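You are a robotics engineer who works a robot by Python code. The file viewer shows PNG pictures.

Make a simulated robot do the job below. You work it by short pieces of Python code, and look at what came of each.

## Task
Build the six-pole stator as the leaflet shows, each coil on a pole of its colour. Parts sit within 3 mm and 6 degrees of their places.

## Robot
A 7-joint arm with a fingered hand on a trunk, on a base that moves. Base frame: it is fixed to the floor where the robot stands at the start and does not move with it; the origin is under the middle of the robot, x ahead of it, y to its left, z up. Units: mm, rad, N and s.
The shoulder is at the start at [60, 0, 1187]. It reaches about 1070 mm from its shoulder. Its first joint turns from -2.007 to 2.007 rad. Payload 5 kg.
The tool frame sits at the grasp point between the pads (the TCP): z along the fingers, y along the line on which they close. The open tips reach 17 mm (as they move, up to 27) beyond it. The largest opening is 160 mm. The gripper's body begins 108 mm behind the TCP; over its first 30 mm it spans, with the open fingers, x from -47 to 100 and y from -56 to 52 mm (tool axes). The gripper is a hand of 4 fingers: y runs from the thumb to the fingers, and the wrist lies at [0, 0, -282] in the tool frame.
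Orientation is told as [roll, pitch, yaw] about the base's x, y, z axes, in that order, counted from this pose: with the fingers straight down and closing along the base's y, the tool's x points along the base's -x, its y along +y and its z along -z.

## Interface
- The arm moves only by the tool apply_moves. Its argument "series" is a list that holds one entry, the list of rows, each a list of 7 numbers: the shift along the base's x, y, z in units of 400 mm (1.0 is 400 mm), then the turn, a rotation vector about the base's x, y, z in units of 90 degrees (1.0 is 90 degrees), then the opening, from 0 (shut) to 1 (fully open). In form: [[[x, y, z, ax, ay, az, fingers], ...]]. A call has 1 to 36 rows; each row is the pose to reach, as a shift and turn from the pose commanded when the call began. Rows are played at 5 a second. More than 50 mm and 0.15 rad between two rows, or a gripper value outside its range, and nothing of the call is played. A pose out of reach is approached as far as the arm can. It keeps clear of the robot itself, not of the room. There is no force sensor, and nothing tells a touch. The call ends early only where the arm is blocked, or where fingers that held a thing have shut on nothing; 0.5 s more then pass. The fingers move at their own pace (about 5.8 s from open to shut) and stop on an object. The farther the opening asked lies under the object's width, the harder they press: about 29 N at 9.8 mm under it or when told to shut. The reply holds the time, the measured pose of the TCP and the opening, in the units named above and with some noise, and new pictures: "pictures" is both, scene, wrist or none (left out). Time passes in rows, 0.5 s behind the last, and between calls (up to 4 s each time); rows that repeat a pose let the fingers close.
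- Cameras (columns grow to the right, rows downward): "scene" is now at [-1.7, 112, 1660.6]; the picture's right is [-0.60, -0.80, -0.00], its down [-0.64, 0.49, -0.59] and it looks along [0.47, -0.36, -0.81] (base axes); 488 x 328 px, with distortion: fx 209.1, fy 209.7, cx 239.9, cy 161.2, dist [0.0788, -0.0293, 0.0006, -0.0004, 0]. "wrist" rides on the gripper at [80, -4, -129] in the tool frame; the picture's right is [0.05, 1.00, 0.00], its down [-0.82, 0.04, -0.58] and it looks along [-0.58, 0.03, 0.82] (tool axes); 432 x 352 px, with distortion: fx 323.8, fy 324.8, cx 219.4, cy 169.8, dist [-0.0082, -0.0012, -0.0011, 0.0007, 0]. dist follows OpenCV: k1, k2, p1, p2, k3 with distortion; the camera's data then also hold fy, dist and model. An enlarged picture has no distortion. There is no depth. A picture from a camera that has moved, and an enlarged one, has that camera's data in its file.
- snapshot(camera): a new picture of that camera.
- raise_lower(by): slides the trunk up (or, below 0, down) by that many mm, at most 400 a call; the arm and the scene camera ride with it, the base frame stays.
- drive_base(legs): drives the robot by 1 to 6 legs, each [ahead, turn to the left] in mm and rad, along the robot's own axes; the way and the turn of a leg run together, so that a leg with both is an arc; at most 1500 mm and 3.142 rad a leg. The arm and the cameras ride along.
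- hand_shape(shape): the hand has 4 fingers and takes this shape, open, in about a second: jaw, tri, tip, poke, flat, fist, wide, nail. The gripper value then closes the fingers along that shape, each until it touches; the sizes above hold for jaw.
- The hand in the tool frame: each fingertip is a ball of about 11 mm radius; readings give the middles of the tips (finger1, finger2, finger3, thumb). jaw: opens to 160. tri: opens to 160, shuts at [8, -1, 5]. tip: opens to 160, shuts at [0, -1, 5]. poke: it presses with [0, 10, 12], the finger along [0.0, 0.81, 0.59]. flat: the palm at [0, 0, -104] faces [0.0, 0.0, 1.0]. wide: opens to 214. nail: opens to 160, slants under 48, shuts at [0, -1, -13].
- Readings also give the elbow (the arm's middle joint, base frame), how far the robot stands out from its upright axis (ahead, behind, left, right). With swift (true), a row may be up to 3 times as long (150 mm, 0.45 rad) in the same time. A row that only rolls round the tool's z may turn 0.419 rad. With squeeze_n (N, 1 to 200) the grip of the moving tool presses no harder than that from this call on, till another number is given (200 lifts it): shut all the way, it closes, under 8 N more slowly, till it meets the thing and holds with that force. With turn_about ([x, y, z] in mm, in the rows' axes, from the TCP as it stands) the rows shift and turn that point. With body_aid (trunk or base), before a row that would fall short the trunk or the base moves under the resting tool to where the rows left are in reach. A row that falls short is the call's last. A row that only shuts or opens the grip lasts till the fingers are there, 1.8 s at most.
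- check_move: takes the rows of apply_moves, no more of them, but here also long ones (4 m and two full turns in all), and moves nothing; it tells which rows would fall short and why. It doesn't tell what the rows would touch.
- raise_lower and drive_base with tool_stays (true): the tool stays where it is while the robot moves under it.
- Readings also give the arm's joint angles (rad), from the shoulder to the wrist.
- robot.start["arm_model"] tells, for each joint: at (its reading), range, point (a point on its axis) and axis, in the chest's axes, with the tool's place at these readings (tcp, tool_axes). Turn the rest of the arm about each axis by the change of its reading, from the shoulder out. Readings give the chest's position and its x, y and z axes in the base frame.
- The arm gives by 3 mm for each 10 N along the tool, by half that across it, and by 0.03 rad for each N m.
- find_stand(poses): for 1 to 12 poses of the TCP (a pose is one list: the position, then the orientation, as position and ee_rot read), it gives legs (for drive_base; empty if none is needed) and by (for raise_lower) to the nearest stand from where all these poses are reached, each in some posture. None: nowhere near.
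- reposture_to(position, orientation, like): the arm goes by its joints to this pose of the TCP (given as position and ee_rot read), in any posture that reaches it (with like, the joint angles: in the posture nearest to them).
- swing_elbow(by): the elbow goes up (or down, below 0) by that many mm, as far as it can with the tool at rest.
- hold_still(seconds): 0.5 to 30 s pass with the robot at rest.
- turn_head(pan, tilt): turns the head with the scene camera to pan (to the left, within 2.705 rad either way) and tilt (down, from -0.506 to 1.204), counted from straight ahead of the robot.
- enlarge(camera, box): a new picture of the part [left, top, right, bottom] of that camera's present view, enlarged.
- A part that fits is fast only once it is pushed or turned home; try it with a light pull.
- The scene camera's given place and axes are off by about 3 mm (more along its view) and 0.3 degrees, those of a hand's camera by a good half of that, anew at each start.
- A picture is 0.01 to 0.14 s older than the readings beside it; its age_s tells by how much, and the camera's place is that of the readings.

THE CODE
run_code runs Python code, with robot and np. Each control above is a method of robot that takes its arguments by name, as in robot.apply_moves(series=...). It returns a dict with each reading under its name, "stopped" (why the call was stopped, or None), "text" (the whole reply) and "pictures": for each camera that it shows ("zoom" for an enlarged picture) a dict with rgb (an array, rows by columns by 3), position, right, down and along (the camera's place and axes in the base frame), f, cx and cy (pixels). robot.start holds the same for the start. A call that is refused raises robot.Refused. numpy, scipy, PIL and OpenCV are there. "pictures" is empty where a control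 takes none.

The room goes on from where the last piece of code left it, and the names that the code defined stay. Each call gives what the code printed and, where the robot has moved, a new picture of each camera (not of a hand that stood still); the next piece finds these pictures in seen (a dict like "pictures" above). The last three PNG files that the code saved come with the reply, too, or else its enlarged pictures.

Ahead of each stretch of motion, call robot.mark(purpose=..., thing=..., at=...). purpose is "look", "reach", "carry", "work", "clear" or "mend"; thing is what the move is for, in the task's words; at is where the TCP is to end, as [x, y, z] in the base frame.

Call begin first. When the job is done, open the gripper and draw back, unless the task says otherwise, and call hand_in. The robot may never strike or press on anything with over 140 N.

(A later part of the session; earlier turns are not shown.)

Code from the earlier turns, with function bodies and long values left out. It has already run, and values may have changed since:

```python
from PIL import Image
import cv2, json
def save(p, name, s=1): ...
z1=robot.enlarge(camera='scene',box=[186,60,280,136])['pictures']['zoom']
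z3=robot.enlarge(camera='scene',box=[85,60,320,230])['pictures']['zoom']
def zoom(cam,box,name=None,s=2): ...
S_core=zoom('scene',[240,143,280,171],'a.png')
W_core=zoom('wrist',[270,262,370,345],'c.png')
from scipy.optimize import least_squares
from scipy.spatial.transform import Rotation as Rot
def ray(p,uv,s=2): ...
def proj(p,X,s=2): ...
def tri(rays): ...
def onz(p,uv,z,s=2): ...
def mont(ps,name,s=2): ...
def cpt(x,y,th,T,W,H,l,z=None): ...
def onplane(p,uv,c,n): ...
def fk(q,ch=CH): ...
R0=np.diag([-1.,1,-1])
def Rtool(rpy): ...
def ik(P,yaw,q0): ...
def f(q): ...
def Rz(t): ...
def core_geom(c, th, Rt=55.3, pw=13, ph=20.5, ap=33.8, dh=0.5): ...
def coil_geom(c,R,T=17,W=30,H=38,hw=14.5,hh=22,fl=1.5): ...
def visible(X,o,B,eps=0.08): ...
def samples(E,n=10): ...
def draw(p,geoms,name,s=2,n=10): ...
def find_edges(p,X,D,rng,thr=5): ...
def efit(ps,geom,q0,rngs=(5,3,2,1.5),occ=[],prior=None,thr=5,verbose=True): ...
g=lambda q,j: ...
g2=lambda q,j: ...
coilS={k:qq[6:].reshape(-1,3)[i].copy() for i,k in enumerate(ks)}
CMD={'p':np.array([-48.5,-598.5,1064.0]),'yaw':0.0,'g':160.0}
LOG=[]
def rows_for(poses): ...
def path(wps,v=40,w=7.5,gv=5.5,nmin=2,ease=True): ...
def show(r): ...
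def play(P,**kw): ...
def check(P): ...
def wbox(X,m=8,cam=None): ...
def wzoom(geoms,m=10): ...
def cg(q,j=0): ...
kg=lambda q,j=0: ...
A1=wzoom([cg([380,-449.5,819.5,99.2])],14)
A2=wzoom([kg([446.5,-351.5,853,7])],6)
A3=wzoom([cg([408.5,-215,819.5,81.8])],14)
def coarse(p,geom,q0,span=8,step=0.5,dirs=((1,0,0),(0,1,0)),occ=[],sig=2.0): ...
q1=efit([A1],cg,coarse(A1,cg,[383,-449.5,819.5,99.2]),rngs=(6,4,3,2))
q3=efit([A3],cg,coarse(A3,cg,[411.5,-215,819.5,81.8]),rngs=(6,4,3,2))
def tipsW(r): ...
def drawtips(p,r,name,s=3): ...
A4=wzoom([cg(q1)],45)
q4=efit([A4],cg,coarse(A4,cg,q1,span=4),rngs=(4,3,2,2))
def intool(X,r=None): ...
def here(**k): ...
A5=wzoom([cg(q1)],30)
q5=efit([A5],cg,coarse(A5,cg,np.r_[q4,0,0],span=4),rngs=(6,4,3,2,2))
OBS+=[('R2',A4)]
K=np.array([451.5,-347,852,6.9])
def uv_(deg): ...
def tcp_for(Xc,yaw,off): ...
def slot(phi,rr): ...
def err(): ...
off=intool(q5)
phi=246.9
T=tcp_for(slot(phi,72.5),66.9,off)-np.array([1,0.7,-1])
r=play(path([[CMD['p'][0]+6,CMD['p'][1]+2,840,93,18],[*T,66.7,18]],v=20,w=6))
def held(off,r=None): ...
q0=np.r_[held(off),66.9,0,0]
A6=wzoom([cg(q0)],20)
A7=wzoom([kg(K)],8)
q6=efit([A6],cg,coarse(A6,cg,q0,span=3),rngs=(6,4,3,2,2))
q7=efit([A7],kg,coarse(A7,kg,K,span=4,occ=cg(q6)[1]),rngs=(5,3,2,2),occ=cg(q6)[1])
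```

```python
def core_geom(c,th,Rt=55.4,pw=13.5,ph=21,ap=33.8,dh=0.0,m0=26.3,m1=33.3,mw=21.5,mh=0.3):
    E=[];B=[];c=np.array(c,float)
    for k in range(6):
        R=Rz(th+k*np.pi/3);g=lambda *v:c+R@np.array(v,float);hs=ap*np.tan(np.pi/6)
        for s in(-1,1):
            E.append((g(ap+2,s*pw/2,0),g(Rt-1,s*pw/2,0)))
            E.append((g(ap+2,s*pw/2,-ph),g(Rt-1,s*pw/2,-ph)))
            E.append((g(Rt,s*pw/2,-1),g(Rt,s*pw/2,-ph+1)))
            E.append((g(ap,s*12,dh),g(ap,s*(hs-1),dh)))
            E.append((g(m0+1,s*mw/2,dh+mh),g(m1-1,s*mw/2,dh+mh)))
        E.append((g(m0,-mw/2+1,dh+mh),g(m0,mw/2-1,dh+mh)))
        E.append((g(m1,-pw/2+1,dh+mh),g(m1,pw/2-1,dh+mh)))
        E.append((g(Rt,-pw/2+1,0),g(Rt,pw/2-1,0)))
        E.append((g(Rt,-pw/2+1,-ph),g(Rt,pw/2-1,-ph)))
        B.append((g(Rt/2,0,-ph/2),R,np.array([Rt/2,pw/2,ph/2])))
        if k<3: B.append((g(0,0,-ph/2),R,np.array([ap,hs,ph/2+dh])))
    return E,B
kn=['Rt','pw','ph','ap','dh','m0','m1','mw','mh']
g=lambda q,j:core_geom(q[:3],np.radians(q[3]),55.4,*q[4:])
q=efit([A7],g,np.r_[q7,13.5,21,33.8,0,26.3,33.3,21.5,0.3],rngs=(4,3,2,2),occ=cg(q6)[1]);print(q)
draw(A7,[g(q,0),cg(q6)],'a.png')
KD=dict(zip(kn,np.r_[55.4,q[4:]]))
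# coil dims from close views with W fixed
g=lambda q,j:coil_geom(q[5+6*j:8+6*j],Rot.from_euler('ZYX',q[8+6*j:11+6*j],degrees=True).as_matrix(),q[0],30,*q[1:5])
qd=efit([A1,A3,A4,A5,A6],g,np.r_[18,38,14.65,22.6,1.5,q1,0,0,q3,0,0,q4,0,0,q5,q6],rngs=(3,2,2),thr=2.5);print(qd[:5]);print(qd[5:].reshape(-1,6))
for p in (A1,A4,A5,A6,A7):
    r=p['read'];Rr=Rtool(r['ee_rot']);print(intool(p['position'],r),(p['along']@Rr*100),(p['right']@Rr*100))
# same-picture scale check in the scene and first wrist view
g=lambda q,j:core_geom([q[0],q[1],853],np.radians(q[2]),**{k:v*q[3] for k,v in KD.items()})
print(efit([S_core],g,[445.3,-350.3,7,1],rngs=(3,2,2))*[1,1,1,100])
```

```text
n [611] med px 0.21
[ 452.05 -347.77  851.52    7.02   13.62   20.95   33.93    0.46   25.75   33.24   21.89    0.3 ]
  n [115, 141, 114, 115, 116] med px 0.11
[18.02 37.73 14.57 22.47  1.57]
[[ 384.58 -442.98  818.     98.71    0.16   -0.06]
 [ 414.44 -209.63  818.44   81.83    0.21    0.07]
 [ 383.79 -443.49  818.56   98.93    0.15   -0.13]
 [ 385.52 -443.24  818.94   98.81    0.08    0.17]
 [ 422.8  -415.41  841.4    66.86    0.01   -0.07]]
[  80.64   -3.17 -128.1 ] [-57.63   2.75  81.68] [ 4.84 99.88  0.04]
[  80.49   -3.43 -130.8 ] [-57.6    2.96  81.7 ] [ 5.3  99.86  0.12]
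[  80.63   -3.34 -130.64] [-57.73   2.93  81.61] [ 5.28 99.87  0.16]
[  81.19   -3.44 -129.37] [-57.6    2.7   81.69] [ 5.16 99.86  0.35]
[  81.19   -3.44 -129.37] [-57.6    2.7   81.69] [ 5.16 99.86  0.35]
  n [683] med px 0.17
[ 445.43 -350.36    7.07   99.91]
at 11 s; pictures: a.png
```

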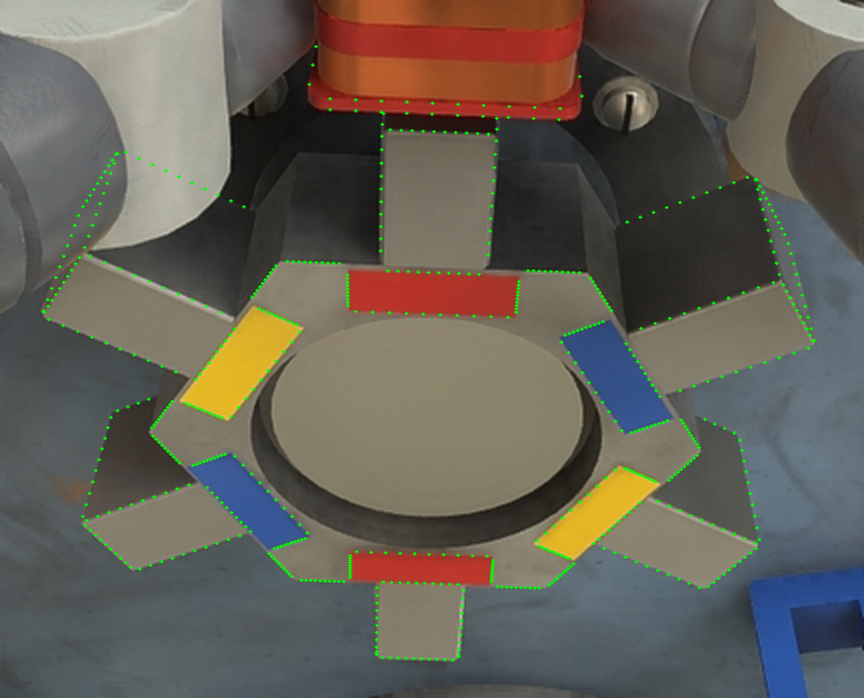

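```python
CD=dict(T=18.02,W=30,H=37.8,hw=14.6,hh=22.5,fl=1.57)
w0=robot.start['pictures']['wrist'];CT=R0.T@np.c_[w0['right'],w0['down'],w0['along']];CP=np.array([80.8,-3.4,-129.6])
def toolpose(p):
    Rr=Rot.from_matrix(np.c_[p['right'],p['down'],p['along']]@CT.T).as_matrix();return np.array(p['position'])-Rr@CP,Rr
def tinfo(p):
    t,Rr=toolpose(p);e=Rot.from_matrix(Rr@R0).as_euler('xyz',degrees=True);e[2]=(e[2]-p['cmd']['yaw']+180)%360-180
    print('  tcp',t,'err',t-p['cmd']['p'],'rot err',e);return t-p['cmd']['p']
for p in (A1,A4,A5,A6): tinfo(p)
def intool(X,p):
    t,Rr=toolpose(p);return (np.array(X[:3])-t)@Rr
def rel(q,k,phi):
    ph=k[3]+60*round((phi-k[3])/60);d=q[:3]-(k[:3]-[0,0,KD['ph']/2])
    return np.array([d@uv_(ph),d@uv_(ph+90),d[2],(q[3]-ph+90)%180-90,*q[4:]])
SEATED=[]
def measure(phi,off=None,rr=None,span=3):
    global K
    w=robot.snapshot(camera='wrist')['pictures']['wrist'];t,Rr=toolpose(w)
    q0=np.r_[t+Rr@off,CMD['yaw'],0,0] if rr is None else np.r_[slot(phi,rr),phi,0,0]
    a=wzoom([cg(q0)],18);b=wzoom([kg(K)],8)
    q=efit([a],cg,coarse(a,cg,q0,span=span),rngs=(6,4,3,2,2),thr=3)
    oth=[cg(np.r_[slot(f,43.2),f]) for f in SEATED if abs(f-phi)>5]
    occ=cg(q)[1]+sum([o[1] for o in oth],[])
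    k=efit([b],kg,coarse(b,kg,K,span=3,occ=occ),rngs=(5,3,2,1.5),occ=occ)
    draw(a,[cg(q),kg(k)],'a.png');draw(b,[kg(k),cg(q)]+oth,'b.png');tinfo(a)
    e=rel(q,k,phi);print('  coil',q,'in tool',intool(q,a),'\n  core',k,'\n  REL r,lat,z,yaw,pitch,roll',e)
    K=k;OBS.append(('core',b));return e,intool(q,a)
print(intool(q5,A5))
e,off=measure(phi,intool(q6,A6))
```

```text
tcp [ 381.16 -448.1   888.49] err [ 1.16  1.4  -1.51] rot err [-0.01  0.37  0.02]
  tcp [ 383.33 -443.29  826.27] err [ 1.03  0.71 -0.43] rot err [0.   0.09 0.25]
  tcp [ 383.49 -443.43  825.74] err [ 1.19  0.57 -0.96] rot err [-0.01  0.11  0.24]
  tcp [ 421.   -414.42  848.05] err [ 0.92 -0.64 -0.51] rot err [-0.3   0.03  0.1 ]
[-0.04 -2.04  7.1 ]
  n [115] med px 0.07
  n [610] med px 0.21
  tcp [ 421.   -414.42  848.05] err [ 0.92 -0.64 -0.51] rot err [-0.3   0.03  0.1 ]
  coil [ 422.82 -415.38  841.36   66.84   -0.06   -0.09] in tool [ 0.17 -2.02  6.69] 
  core [ 452.04 -347.8   851.54    7.03] 
  REL r,lat,z,yaw,pitch,roll [73.63 -0.52  0.3  -0.19 -0.06 -0.09]
at 11 s; pictures: a.png, b.png
```

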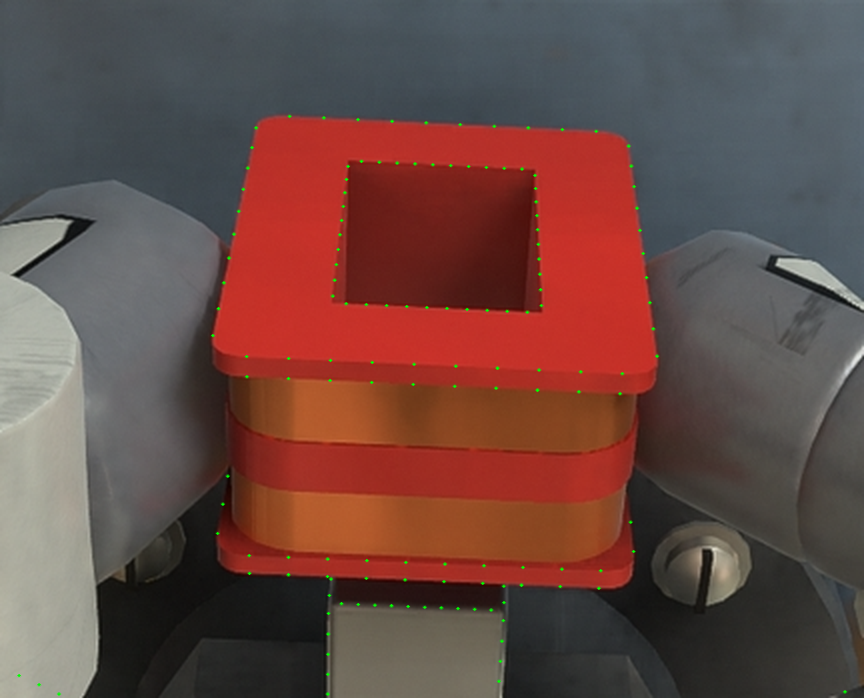

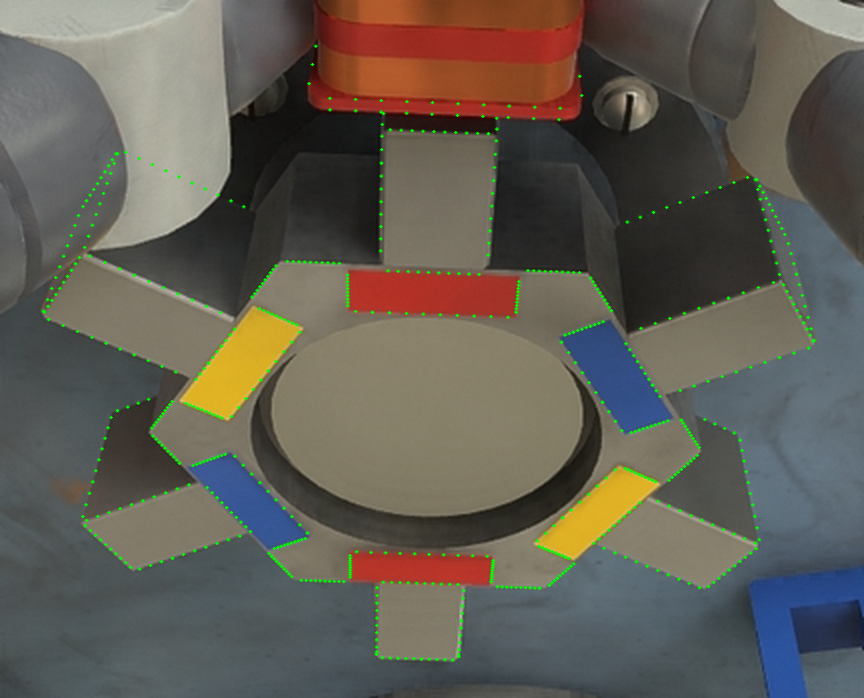

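```python
def target(e,phi,rr,gain=1.0):
    d=uv_(phi)*(rr-e[0])-gain*(uv_(phi+90)*e[1]+np.array([0,0,e[2]]))
    return [*(CMD['p']+d),CMD['yaw']-gain*e[3],CMD['g']]
phi=247.03
r=play(path([target(e,phi,65.6)],v=4,ease=False))
e,off=measure(phi,off)
```

```text
t 11.5 pos [424.7, -406.2, 848.6] cmd [ 423.69 -406.58  848.26] rot [-0.11 -0.06 66.98] yaw 66.89 gap 26.8 stopped None
  tips [[29.5, 95.1, 3.9], [-0.6, 21.7, 5.7], [-30.1, 95.0, 4.2], [-0.4, -25.7, 4.1]] q [0.651, 0.784, -0.239, 1.796, 0.127, 0.689, 2.29]
  n [115] med px 0.1
  n [566] med px 0.14
  tcp [ 425.19 -405.4   847.66] err [ 1.5   1.18 -0.6 ] rot err [-0.25  0.09  0.1 ]
  coil [ 427.   -406.35  840.96   67.03    0.     -0.02] in tool [ 0.15 -2.01  6.71] 
  core [ 451.98 -346.1   851.26    7.01] 
  REL r,lat,z,yaw,pitch,roll [65.23  0.54  0.17  0.02  0.   -0.02]
at 12 s; pictures: scene, wrist, a.png, b.png
```

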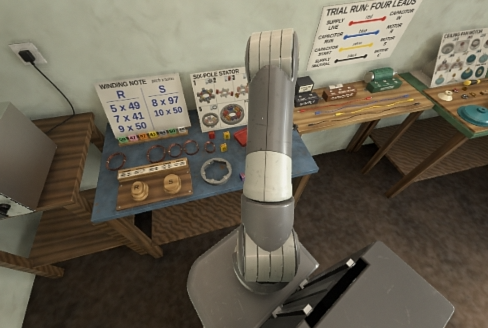

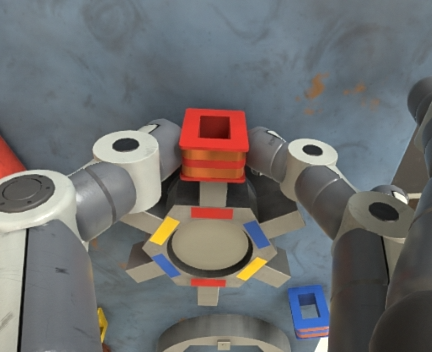

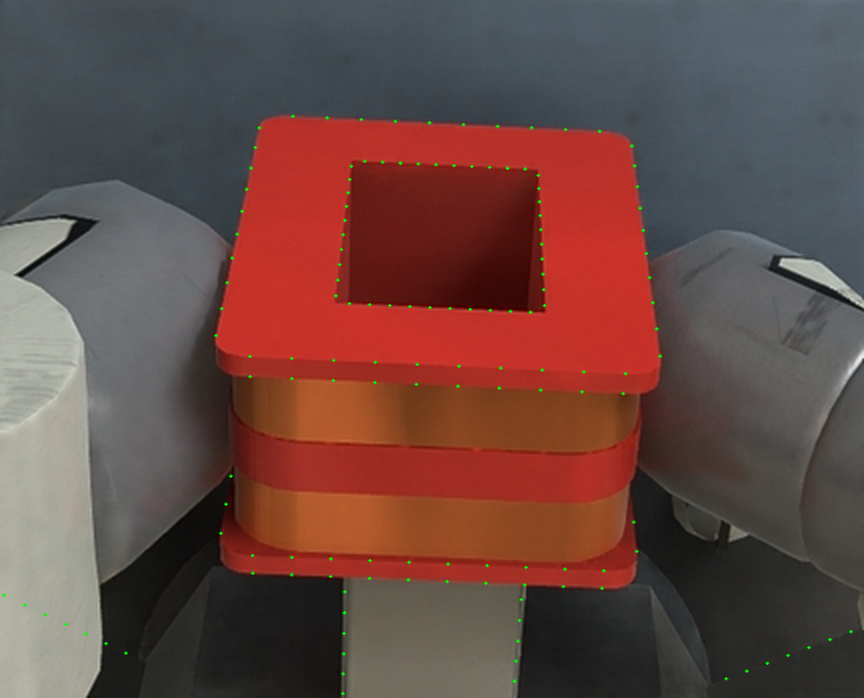

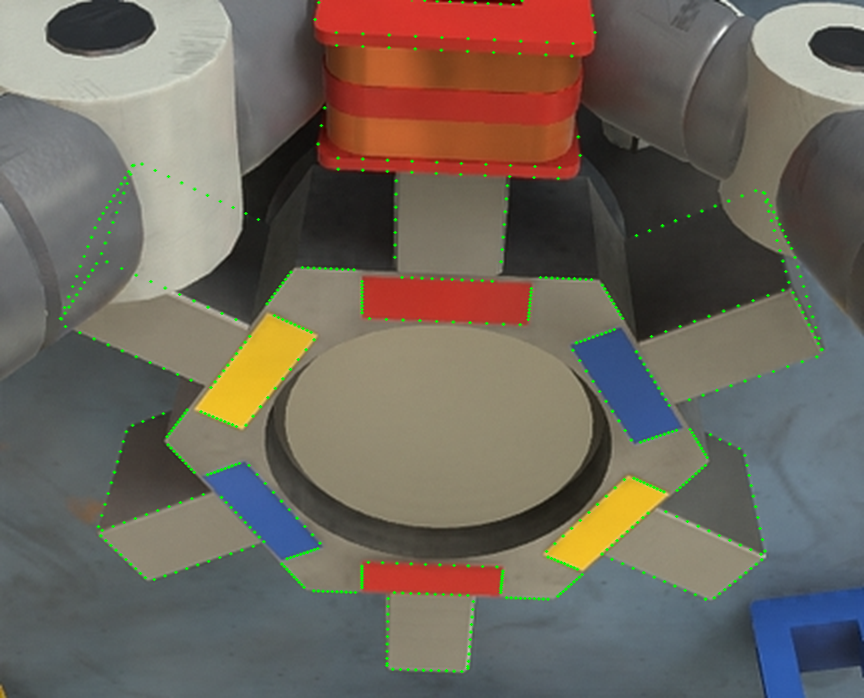

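```python
F2=zoom('wrist',[80,100,350,230]);t,Rr=toolpose(F2)
w=seen['wrist']
def circ(y,z,rho,x,n=60):
    a=np.linspace(0,2*np.pi,n);return np.c_[np.full(n,x),y+rho*np.cos(a),z+rho*np.sin(a)]
KN={}
im=np.array(Image.fromarray(F2['rgb']).resize((F2['rgb'].shape[1]*3,F2['rgb'].shape[0]*3),Image.LANCZOS))
for nm,(l,rt,top,bot),q0 in [('thumb',(93,158.5,130.5,213),[-38,-12,12,15]),('finger',(288,337.5,138.5,202),[36,-10,10,12])]:
    def f(q):
        U=proj(w,t+circ(q[0],q[1],q[2],q[3])@Rr.T,1);V=proj(w,t+circ(q[0],q[1],q[2],-q[3])@Rr.T,1)
        return [U[:,0].min()-l,U[:,0].max()-rt,U[:,1].min()-top,V[:,1].max()-bot]
    q=least_squares(f,q0).x;KN[nm]=q;print(nm,q)
    for s in(-1,1):
        for u in proj(F2,t+circ(q[0],q[1],q[2],s*q[3])@Rr.T,3): cv2.circle(im,(int(u[0]),int(u[1])),1,(0,255,0),-1)
Image.fromarray(im).save('a.png')
```

```text
thumb [-36.95 -18.88  12.58  12.23]
finger [ 39.91 -12.41  10.34   9.86]
at 12 s; pictures: a.png
```

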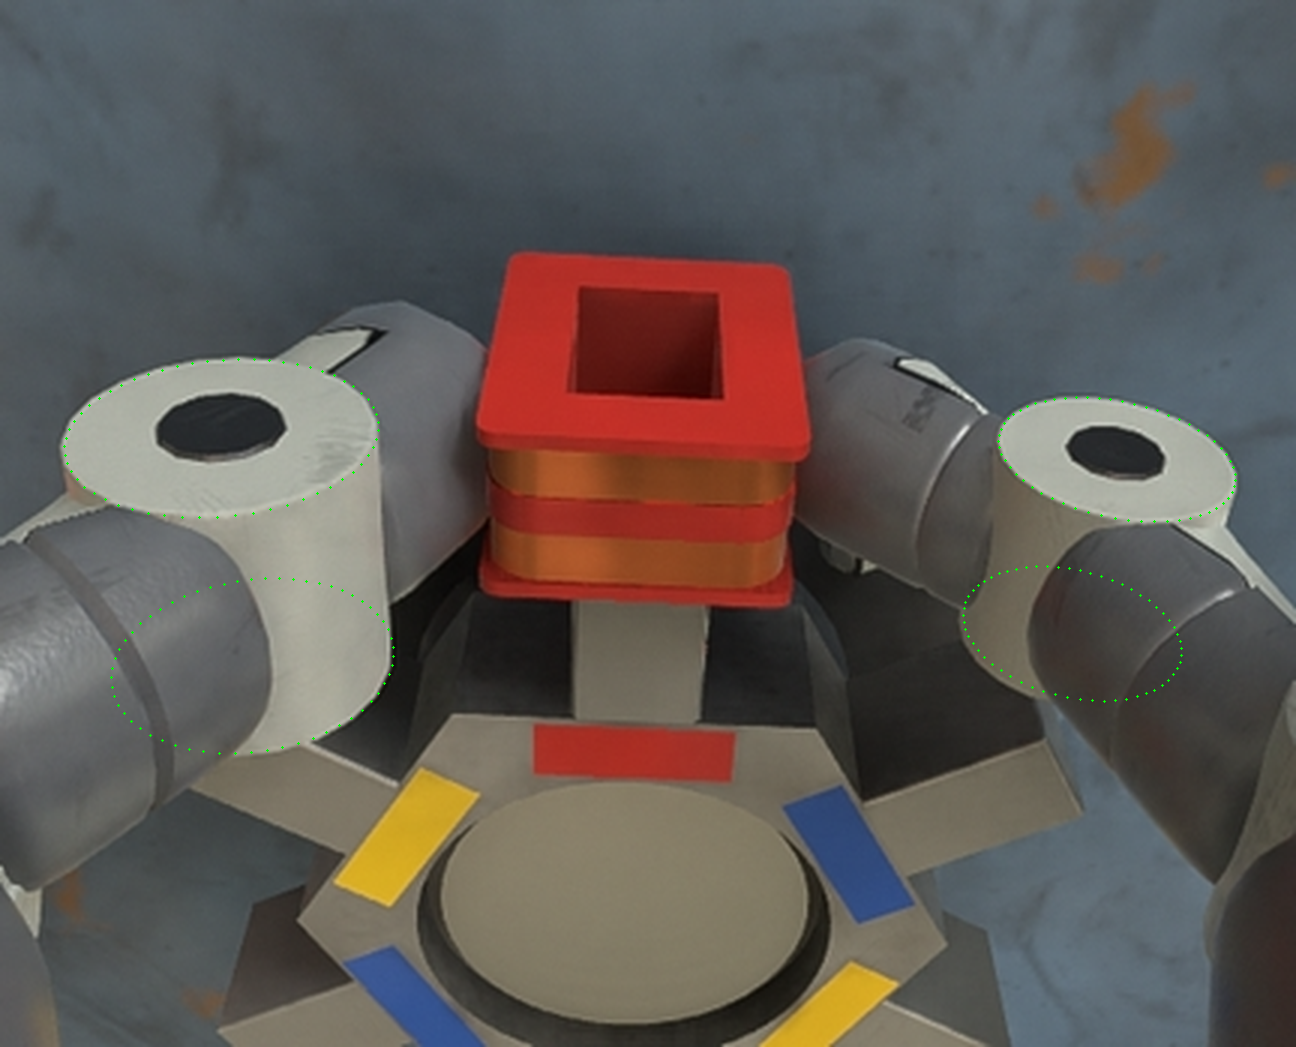

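```python
r=play([target(e,phi,64.8),target(e,phi,63.5),target(e,phi,61),target(e,phi,58)])
e,off=measure(phi,off)
```

```text
t 12.7 pos [427.2, -399.5, 847.6] cmd [ 426.01 -399.72  848.08] rot [-0.11 -0.06 66.98] yaw 66.87 gap 26.8 stopped None
  tips [[29.5, 95.1, 3.9], [-0.6, 21.7, 5.7], [-30.1, 95.0, 4.2], [-0.4, -25.7, 4.1]] q [0.641, 0.777, -0.239, 1.812, 0.134, 0.681, 2.297]
  n [115] med px 0.08
  n [550] med px 0.17
  tcp [ 425.19 -399.3   846.39] err [-0.82  0.42 -1.7 ] rot err [-0.27 -0.   -0.01]
  coil [ 427.06 -400.3   839.71   66.81   -0.12   -0.05] in tool [ 0.19 -2.07  6.68] 
  core [ 451.04 -346.37  850.52    6.52] 
  REL r,lat,z,yaw,pitch,roll [59.02 -0.5  -0.33  0.3  -0.12 -0.05]
at 13 s; pictures: scene, wrist, a.png, b.png
```

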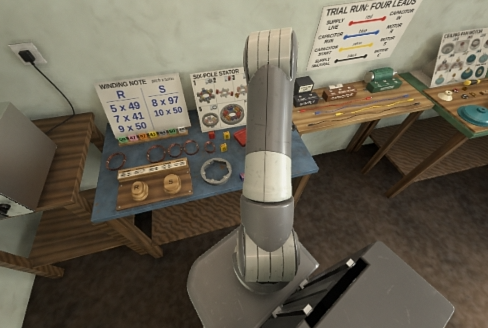

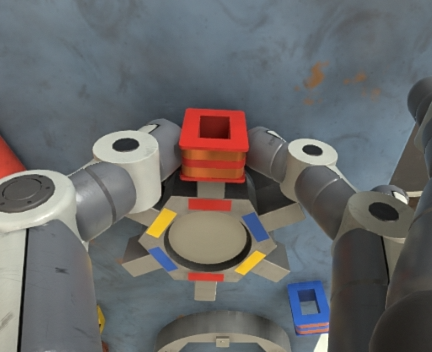

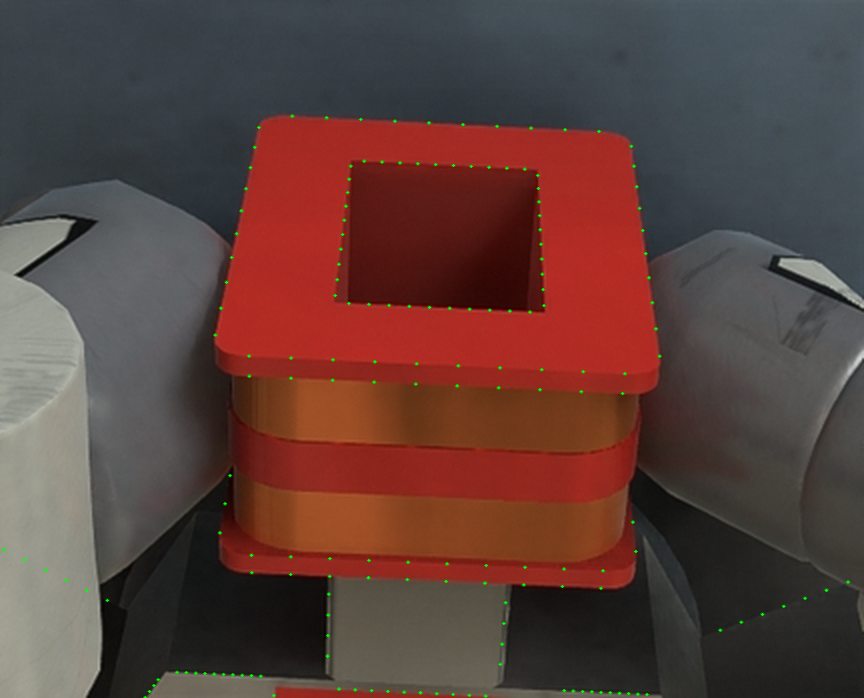

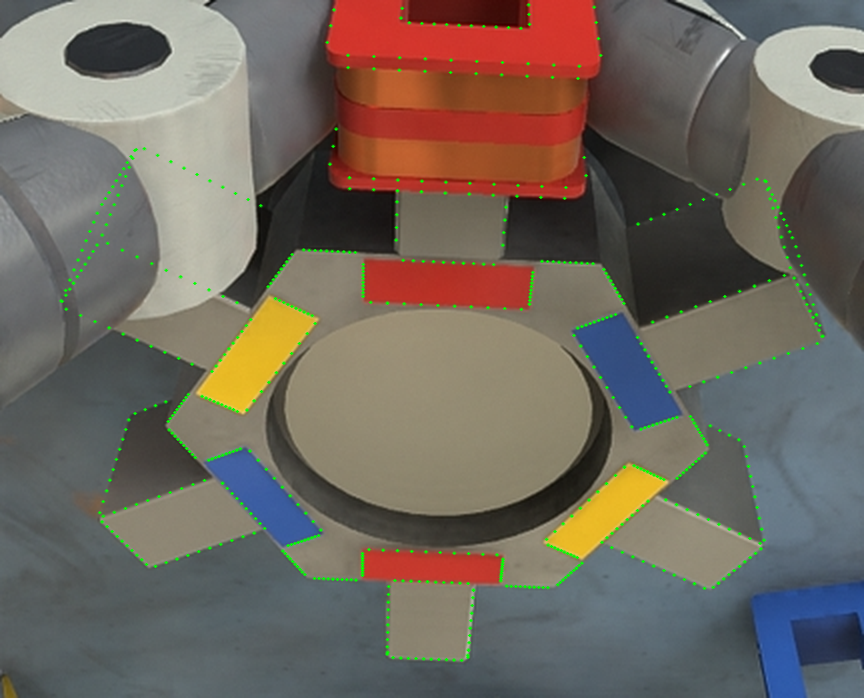

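```python
phi=246.55
T=target(e,phi,41.8,gain=0.4)
robot.mark(purpose='work',thing='red coil',at=T[:3])
r=play(path([T],v=4.5))
e,off=measure(phi,off)
```

```text
t 14.1 pos [433.9, -385.6, 848.5] cmd [ 433.05 -384.    848.22] rot [-0.29  0.17 66.86] yaw 66.75 gap 26.8 stopped None
  tips [[29.5, 95.1, 3.9], [-0.6, 21.7, 5.7], [-30.1, 95.0, 4.2], [-0.4, -25.7, 4.1]] q [0.607, 0.766, -0.244, 1.831, 0.143, 0.668, 2.325]
  n [106] med px 0.09
  n [503] med px 0.18
  tcp [ 434.07 -386.67  847.22] err [ 1.02 -2.68 -0.99] rot err [-0.21  0.19  0.05]
  coil [ 435.85 -387.63  840.37   66.86    0.25    0.04] in tool [ 0.15 -1.98  6.86] 
  core [ 453.04 -347.23  850.3     6.65] 
  REL r,lat,z,yaw,pitch,roll [43.91  0.23  0.54  0.21  0.25  0.04]
at 14 s; pictures: scene, wrist, a.png, b.png
```

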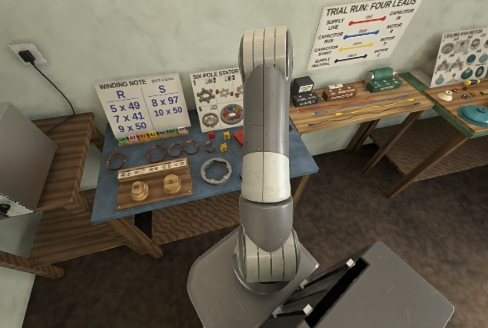

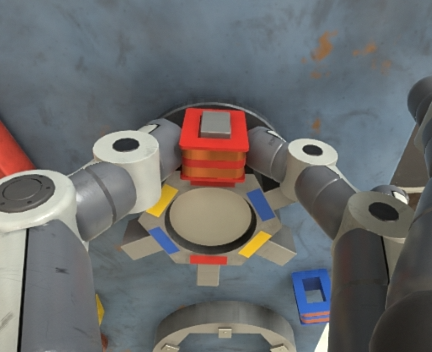

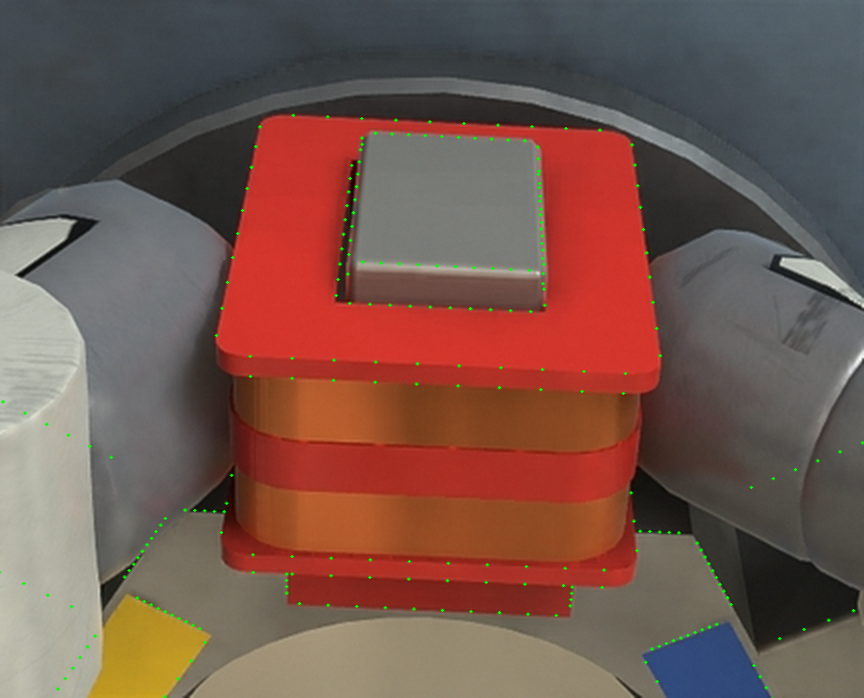

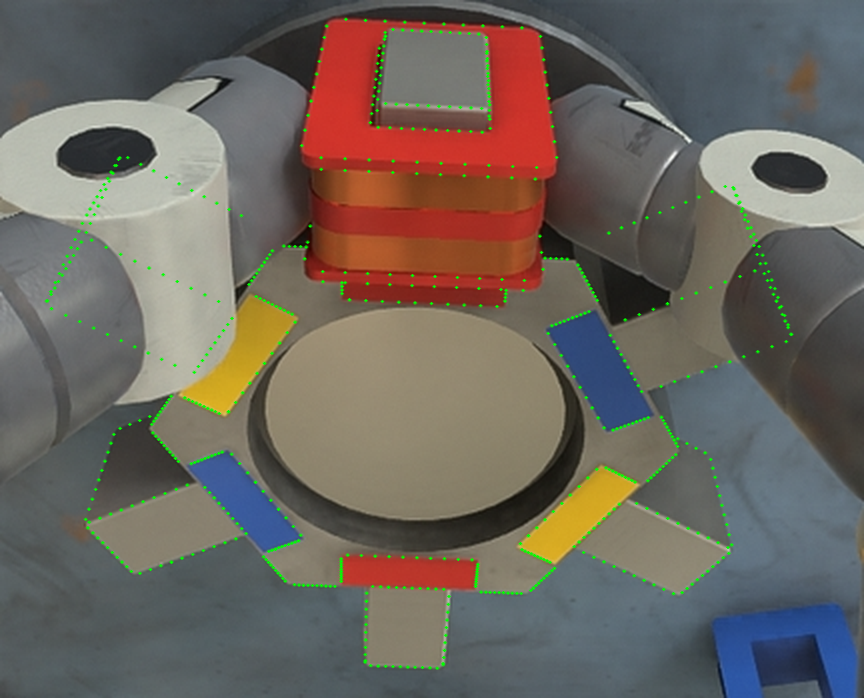

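```python
r=play(path([[*(CMD['p']-uv_(phi)*2.0),CMD['yaw'],CMD['g']]],v=1,ease=False))
e,off=measure(phi,off)
```

```text
t 14.6 pos [434.0, -385.3, 848.5] cmd [ 433.84 -382.16  848.22] rot [-0.29  0.17 66.75] yaw 66.75 gap 26.8 stopped None
  tips [[29.5, 95.1, 3.9], [-0.6, 21.7, 5.7], [-30.1, 95.0, 4.2], [-0.4, -25.7, 4.1]] q [0.604, 0.766, -0.246, 1.833, 0.143, 0.667, 2.328]
  n [106] med px 0.09
  n [503] med px 0.18
  tcp [ 434.22 -386.36  847.25] err [ 0.38 -4.19 -0.96] rot err [-0.22  0.24 -0.08]
  coil [ 436.06 -387.29  840.34   66.74    0.26   -0.06] in tool [ 0.1  -2.03  6.92] 
  core [ 453.01 -347.18  850.36    6.7 ] 
  REL r,lat,z,yaw,pitch,roll [43.54  0.3   0.45  0.04  0.26 -0.06]
at 15 s; pictures: scene, wrist, a.png, b.png
```

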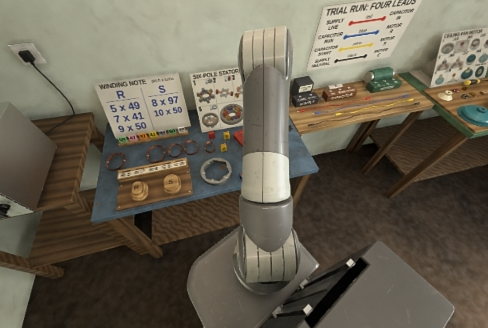

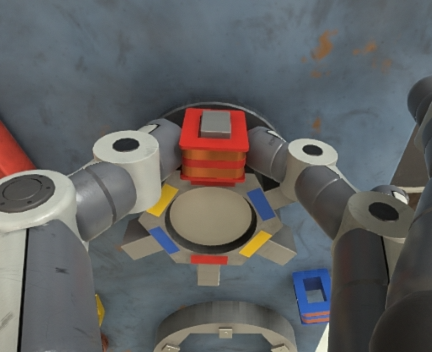

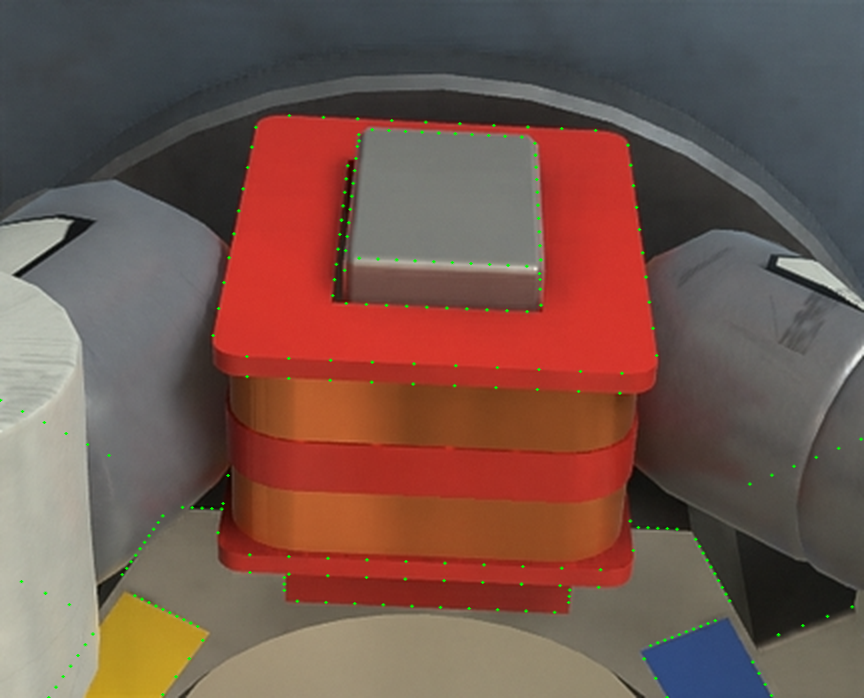

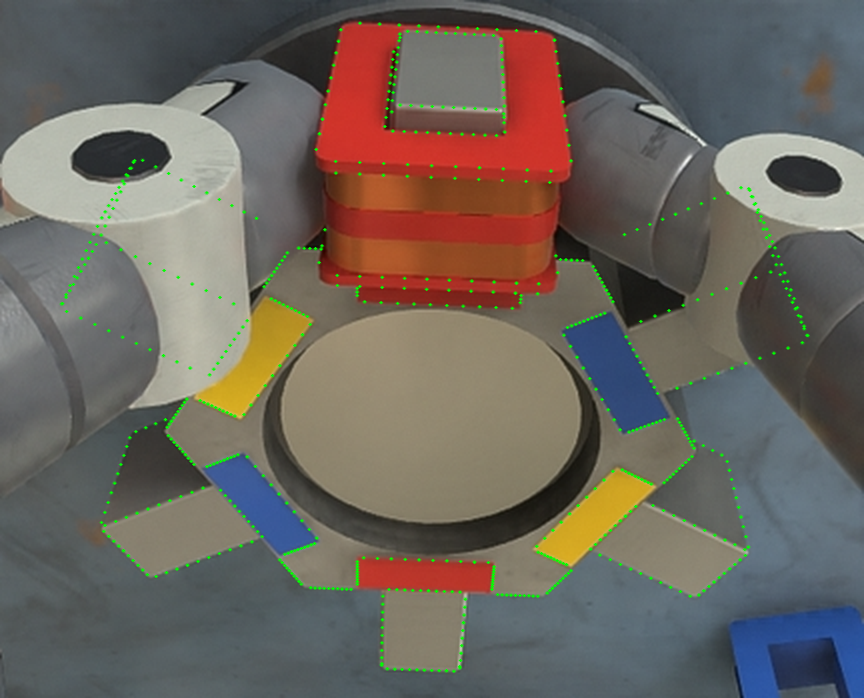

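```python
def rad(d,g=None,base=None,lat=0,dz=0):
    b=CMD['p'] if base is None else base
    return [*(b+uv_(phi)*d+uv_(phi+90)*lat+[0,0,dz]),CMD['yaw'],CMD['g'] if g is None else g]
rc=39.8  # commanded radius of the fingertips now
robot.mark(purpose='work',thing='red coil',at=rad(60-rc)[:3])
r=play([rad(43-rc),rad(43-rc,37),rad(50-rc,37),rad(60-rc,34),rad(65-rc,28),rad(66-rc,22),rad(66-rc,16)])
e,off2=measure(phi,rr=43.5)
```

```text
t 17.8 pos [423.5, -406.3, 848.2] cmd [ 423.42 -406.2   848.22] rot [-0.17  0.   66.92] yaw 66.75 gap 15.0 stopped None
  tips [[30.3, 117.9, -8.9], [0.0, 14.5, 5.6], [-30.9, 117.7, -8.5], [-0.6, -19.6, 2.9]] q [0.648, 0.784, -0.248, 1.798, 0.138, 0.691, 2.278]
  n [85] med px 0.14
  n [537] med px 0.2
  tcp [ 423.72 -406.66  848.26] err [ 0.31 -0.46  0.05] rot err [-0.28  0.02  0.09]
  coil [ 434.36 -386.44  840.94  246.48   -0.18   -0.02] in tool [-22.77  -1.79   7.32] 
  core [ 452.11 -346.76  851.9     6.38] 
  REL r,lat,z,yaw,pitch,roll [43.47 -0.37 -0.49  0.11 -0.18 -0.02]
at 18 s; pictures: scene, wrist, a.png, b.png
```

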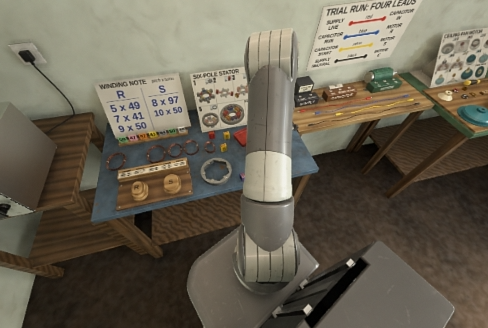

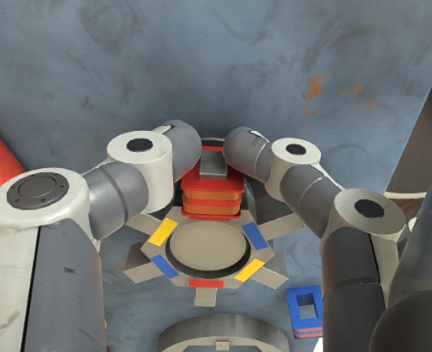

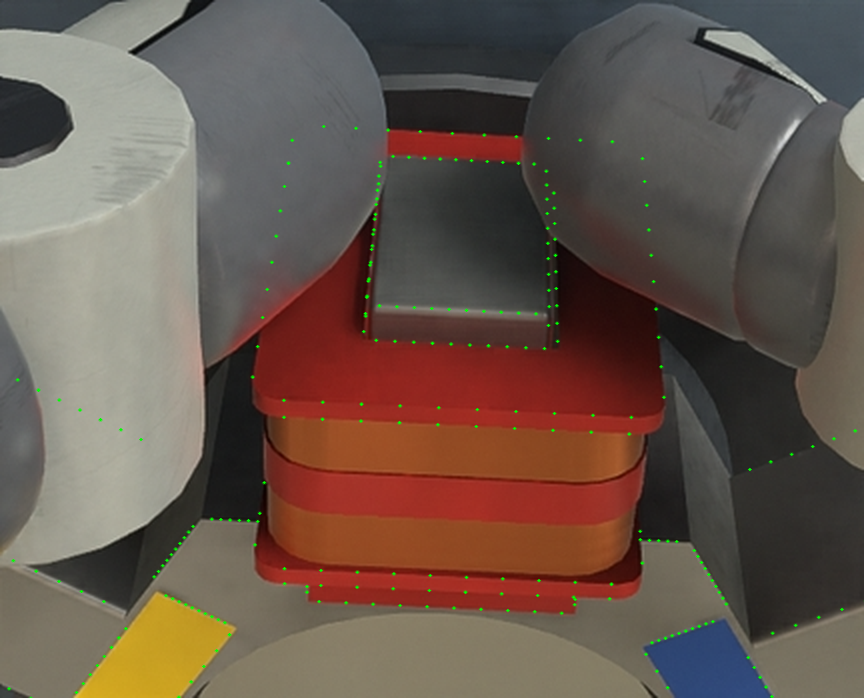

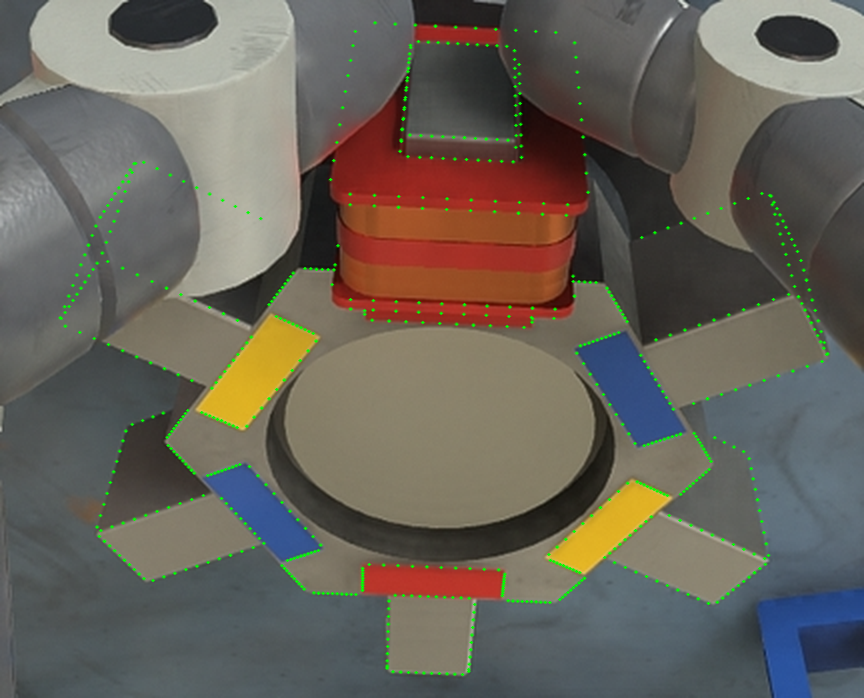

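```python
r=play([rad(-2.5),rad(-4.5),rad(-5.8)])
e,off2=measure(phi,rr=43.2)
```

```text
t 18.9 pos [425.5, -402.1, 849.1] cmd [ 425.73 -400.88  848.22] rot [-0.23  0.   66.81] yaw 66.75 gap 16.7 stopped None
  tips [[29.8, 123.0, -13.8], [0.6, 19.4, 5.9], [-30.3, 122.8, -12.9], [0.8, -21.0, 4.7]] q [0.634, 0.778, -0.251, 1.806, 0.141, 0.686, 2.29]
  n [89] med px 0.18
  n [537] med px 0.15
  tcp [ 425.35 -401.91  846.75] err [-0.38 -1.03 -1.46] rot err [-0.16  0.17  0.01]
  coil [ 434.11 -385.13  839.    245.85   -0.28    0.86] in tool [-18.9  -1.4   7.7] 
  core [ 451.4  -346.03  849.87    6.28] 
  REL r,lat,z,yaw,pitch,roll [42.75 -0.11 -0.4  -0.43 -0.28  0.86]
at 19 s; pictures: scene, wrist, a.png, b.png
```

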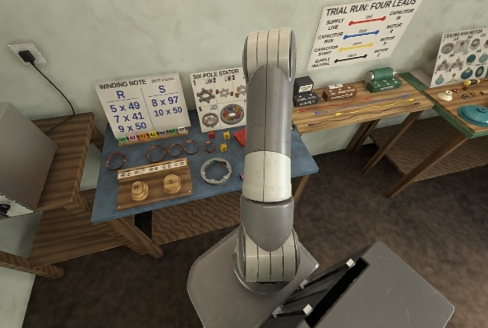

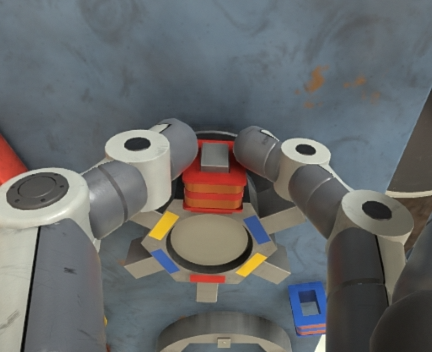

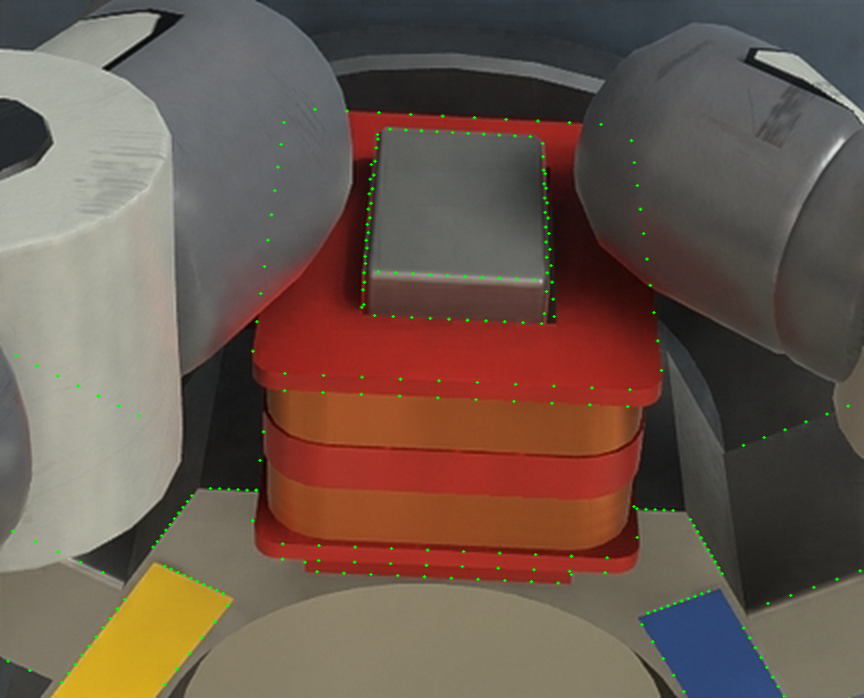

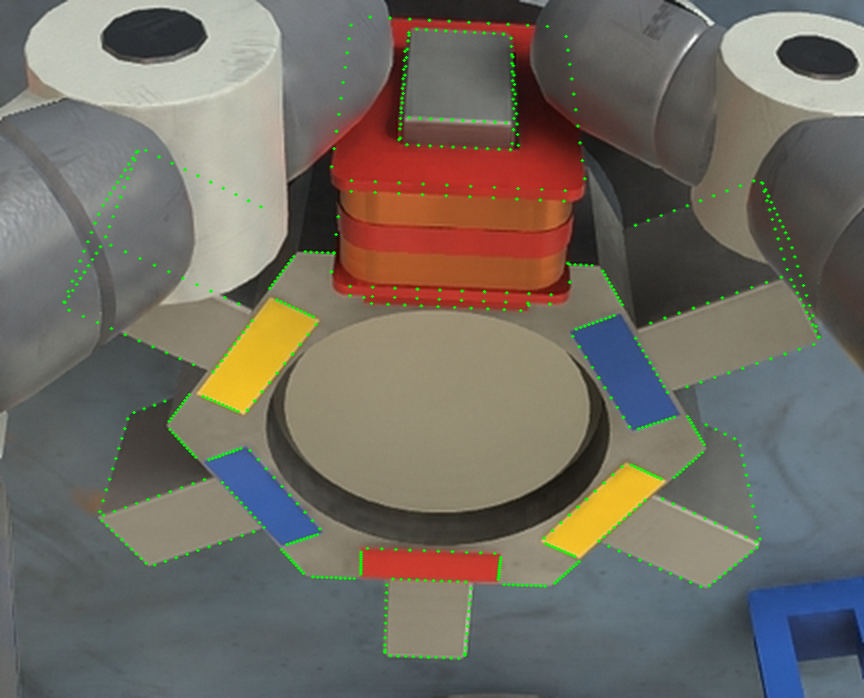

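```python
SEATED.append(246.3)
SO=np.array([6.4,3.6,0]);KT=np.array([451.9,-346.8,850.9]);ZC=818.3
def sz(u,z,p=z3): return onz(p,u,z)+SO
print('card strip',sz((425,283),800),sz((420,268),815),'card',sz((412,255),845),'note corner',sz((437,252),800))
print('copper',sz((508,333),805),sz((508,312),805),sz((530,333),805),'|',sz((437,335),805),sz((467,335),805))
# leaflet, all four corners plus the round top view
cpts=[(707,354),(785,432),(708,515),(631,440)]
def f(q):
    b=np.array([q[0],q[1],803]);ee=uv_(q[2]);up=uv_(q[2]+90)*q[4]+[0,0,q[5]]
    return np.concatenate([proj(z1,X)[0]-u for X,u in[(b,(217,616)),(b+ee*q[3],(835,511)),(b+up,(113,120)),(b+up+ee*q[3],(806,26))]])
rr=least_squares(f,[790,-222,-113.7,418,154,257]);print(rr.x,rr.fun)
q=rr.x;b=np.array([q[0],q[1],803]);up=uv_(q[2]+90)*q[4]+[0,0,q[5]];n=np.cross(uv_(q[2]),up)
C=[onplane(z1,u,b,n) for u in cpts];print('circle',np.linalg.norm(C[0]-C[2]),np.linalg.norm(C[1]-C[3]))
CW={k:np.r_[v[:2]+SO[:2],ZC,v[2]-0.1] for k,v in coilS.items()}
def boxd(X,c,R,h):
    d=np.abs((X-c)@R)-h;return np.linalg.norm(np.maximum(d,0),axis=1)+np.minimum(d.max(1),0)
un=up/np.linalg.norm(up)
FIX={'tray':(np.array([615,-401,809]),Rz(np.radians(-2.5)),np.array([51,68,10])),
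 'leaflet':(b+SO+uv_(q[2])*q[3]/2+up/2,np.c_[uv_(q[2]),un,np.cross(uv_(q[2]),un)],np.array([q[3]/2,np.linalg.norm(up)/2,2])),
 'ring':(np.array([520,-133,812]),np.eye(3),np.array([74,74,12])),
 'cu1':(sz((508,333),805),np.eye(3),np.array([40,40,5])),'cu2':(sz((437,335),805),np.eye(3),np.array([48,48,5])),
 'cards':(sz((425,283),800)+uv_(66.3)*150+uv_(-23.7)*15+[0,0,25],Rz(np.radians(66.3)),np.array([150,15,25]))}
def handpts(op,sq):
    S=[((0,21.7+op,5.7),(0,40+op,-12.4),10.5),((0,40+op,-12.4),(0,52+op,-45),11),((0,-25.7-op,4.1),(0,-37-op,-19),12),((0,-37-op,-19),(0,-58-op,-50),14)]
    for x in(-30,30):
        tp=(x,95,4) if sq else (x,122,-11);S+=[(tp,(x,tp[1]-8,tp[2]-30),11),((x,tp[1]-8,tp[2]-30),(x,45,-110),12)]
    S+=[((100,-30,-108),(100,30,-108),0),((-47,-50,-108),(-47,50,-108),0)]
    return np.vstack([np.linspace(a,b,12) for a,b,_ in S]),np.repeat([s[2] for s in S],12)
def clear(T,yaw,obst):
    out={}
    for op,sq in((8,0),(0,1)):
        X,rad_=handpts(op,sq);X=T+X@Rtool([0,0,np.radians(yaw)]).T
        for k,o in obst.items(): out[k]=min(out.get(k,99),(boxd(X,*o)-rad_).min())
    return {k:round(float(v),1) for k,v in out.items() if v<40}
left=['R1','Y1','Y2','B1','B2']
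for k,poles in(('R1',[66.3]),('Y1',[126.3,306.3]),('Y2',[126.3,306.3]),('B1',[6.3,186.3]),('B2',[6.3,186.3])):
    left.remove(k);ob=dict(FIX,**{j:(CW[j][:3],Rz(np.radians(CW[j][3])),np.array([9,15,19])) for j in left})
    for yaw in(CW[k][3],CW[k][3]+180): print(k,'pick',round(yaw),clear(CW[k][:3]+[0,0,12.5],yaw,ob))
    for ph in poles:
        for yaw in(ph,(ph+180)%360): print('    pole',ph,'yaw',round(yaw),clear(slot(ph,72)+[0,0,12.5],yaw,ob),clear(slot(ph,48)+[0,0,12.5],yaw,ob))
```

```text
card strip [ 831.42 -148.57  800.  ] [ 847.34 -152.65  815.  ] card [ 846.61 -146.51  845.  ] note corner [ 876.22 -193.48  800.  ]
copper [ 675.96 -191.4   805.  ] [ 708.19 -211.82  805.  ] [ 657.84 -215.24  805.  ] | [ 731.31 -112.71  805.  ] [ 706.65 -145.16  805.  ]
[ 790.04 -220.77 -113.39  419.42  151.5   257.22] [-1.65  1.56 -0.26 -1.24  1.63 -0.59  0.08  0.26]
circle 104.01027211884764 104.72371727166156
R1 pick 155 {'tray': 11.8, 'leaflet': 22.4, 'cu1': 15.5, 'cu2': 38.4, 'Y1': -8.6}
R1 pick 335 {'cu1': 14.7, 'cu2': 5.8, 'cards': 16.3, 'Y1': 11.1}
    pole 66.3 yaw 66 {'ring': 36.7, 'B2': -0.4} {'B2': 11.3}
    pole 66.3 yaw 246 {'tray': 19.9, 'Y2': 35.1, 'B2': 39.0} {'tray': 23.1}
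Y1 pick 158 {'tray': -3.2, 'leaflet': 36.6, 'cu1': 31.8}
Y1 pick 338 {'tray': -4.3, 'cu1': 5.8, 'cu2': 25.6}
    pole 126.3 yaw 126 {'B2': 36.8} {}
    pole 126.3 yaw 306 {'ring': 12.9, 'B2': 28.3} {'ring': 20.1}
    pole 306.3 yaw 306 {'tray': 17.9} {'tray': 17.9}
    pole 306.3 yaw 126 {} {}
Y2 pick 162 {'tray': -3.2, 'ring': 19.4, 'cu1': 7.3}
Y2 pick 342 {'ring': 12.0, 'cu1': 5.8, 'cu2': 8.3}
    pole 126.3 yaw 126 {'B2': 36.8} {}
    pole 126.3 yaw 306 {'ring': 12.9, 'B2': 28.3} {'ring': 20.1}
    pole 306.3 yaw 306 {'tray': 17.9} {'tray': 17.9}
    pole 306.3 yaw 126 {} {}
B1 pick 64 {}
B1 pick 244 {'leaflet': 12.2}
    pole 6.3 yaw 6 {'tray': 36.1, 'ring': 28.4} {'ring': 28.9, 'B2': 27.2}
    pole 6.3 yaw 186 {'tray': 17.9} {'tray': 26.1}
    pole 186.3 yaw 186 {} {}
    pole 186.3 yaw 6 {'B2': 17.5} {'ring': 39.7, 'B2': 15.4}
B2 pick 82 {'ring': -3.6}
B2 pick 262 {'ring': -8.2}
    pole 6.3 yaw 6 {'tray': 36.1, 'ring': 28.4} {'ring': 28.9}
    pole 6.3 yaw 186 {'tray': 17.9} {'tray': 26.1}
    pole 186.3 yaw 186 {} {}
    pole 186.3 yaw 6 {} {'ring': 39.7}
at 19 s; pictures: none, as the robot has not moved
```

```python
left=['R1','Y1','Y2','B1','B2']
def obst(skip=()):
    o=dict(FIX,**{j:(CW[j][:3],Rz(np.radians(CW[j][3])),np.array([9,15,19])) for j in left});o['core']=(KT-[0,0,10],np.eye(3),np.array([52,52,19]))
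    return {k:v for k,v in o.items() if k not in skip}
def pclear(P,skip=()):
    out={}
    for i,p in enumerate(P):
        for k,v in clear(p[:3],p[3],obst(skip)).items():
            if v<out.get(k,(99,))[0]: out[k]=(v,i)
    print(len(P),out)
GO=np.array([-2.3,-1.7,12.5])  # coil centre in the tool frame, camera outside
T=tcp_for(CW['R1'][:3],335.35,GO)
P=path([rad(8,18,dz=4),[*(CMD['p']+uv_(phi)*12+[0,0,55]),80,24],[540,-335,945,200,38],[*(T+[0,0,45]),335.3,47]],w=8.2)
pclear(P[3:]);check(P);print(len(P),T)
```

```text
39 {'core': (31.8, 0), 'R1': (23.4, 38), 'Y1': (34.8, 37), 'cards': (35.7, 38)}
every row is in reach
fingertips at the last pose, as now bent (base frame): [[763.0, -173.0, 918.0], [690.0, -252.0, 899.0], [795.0, -224.0, 918.0], [656.0, -273.0, 901.0]]
42 [ 725.73 -236.59  830.8 ]
at 19 s; pictures: scene, wrist
```

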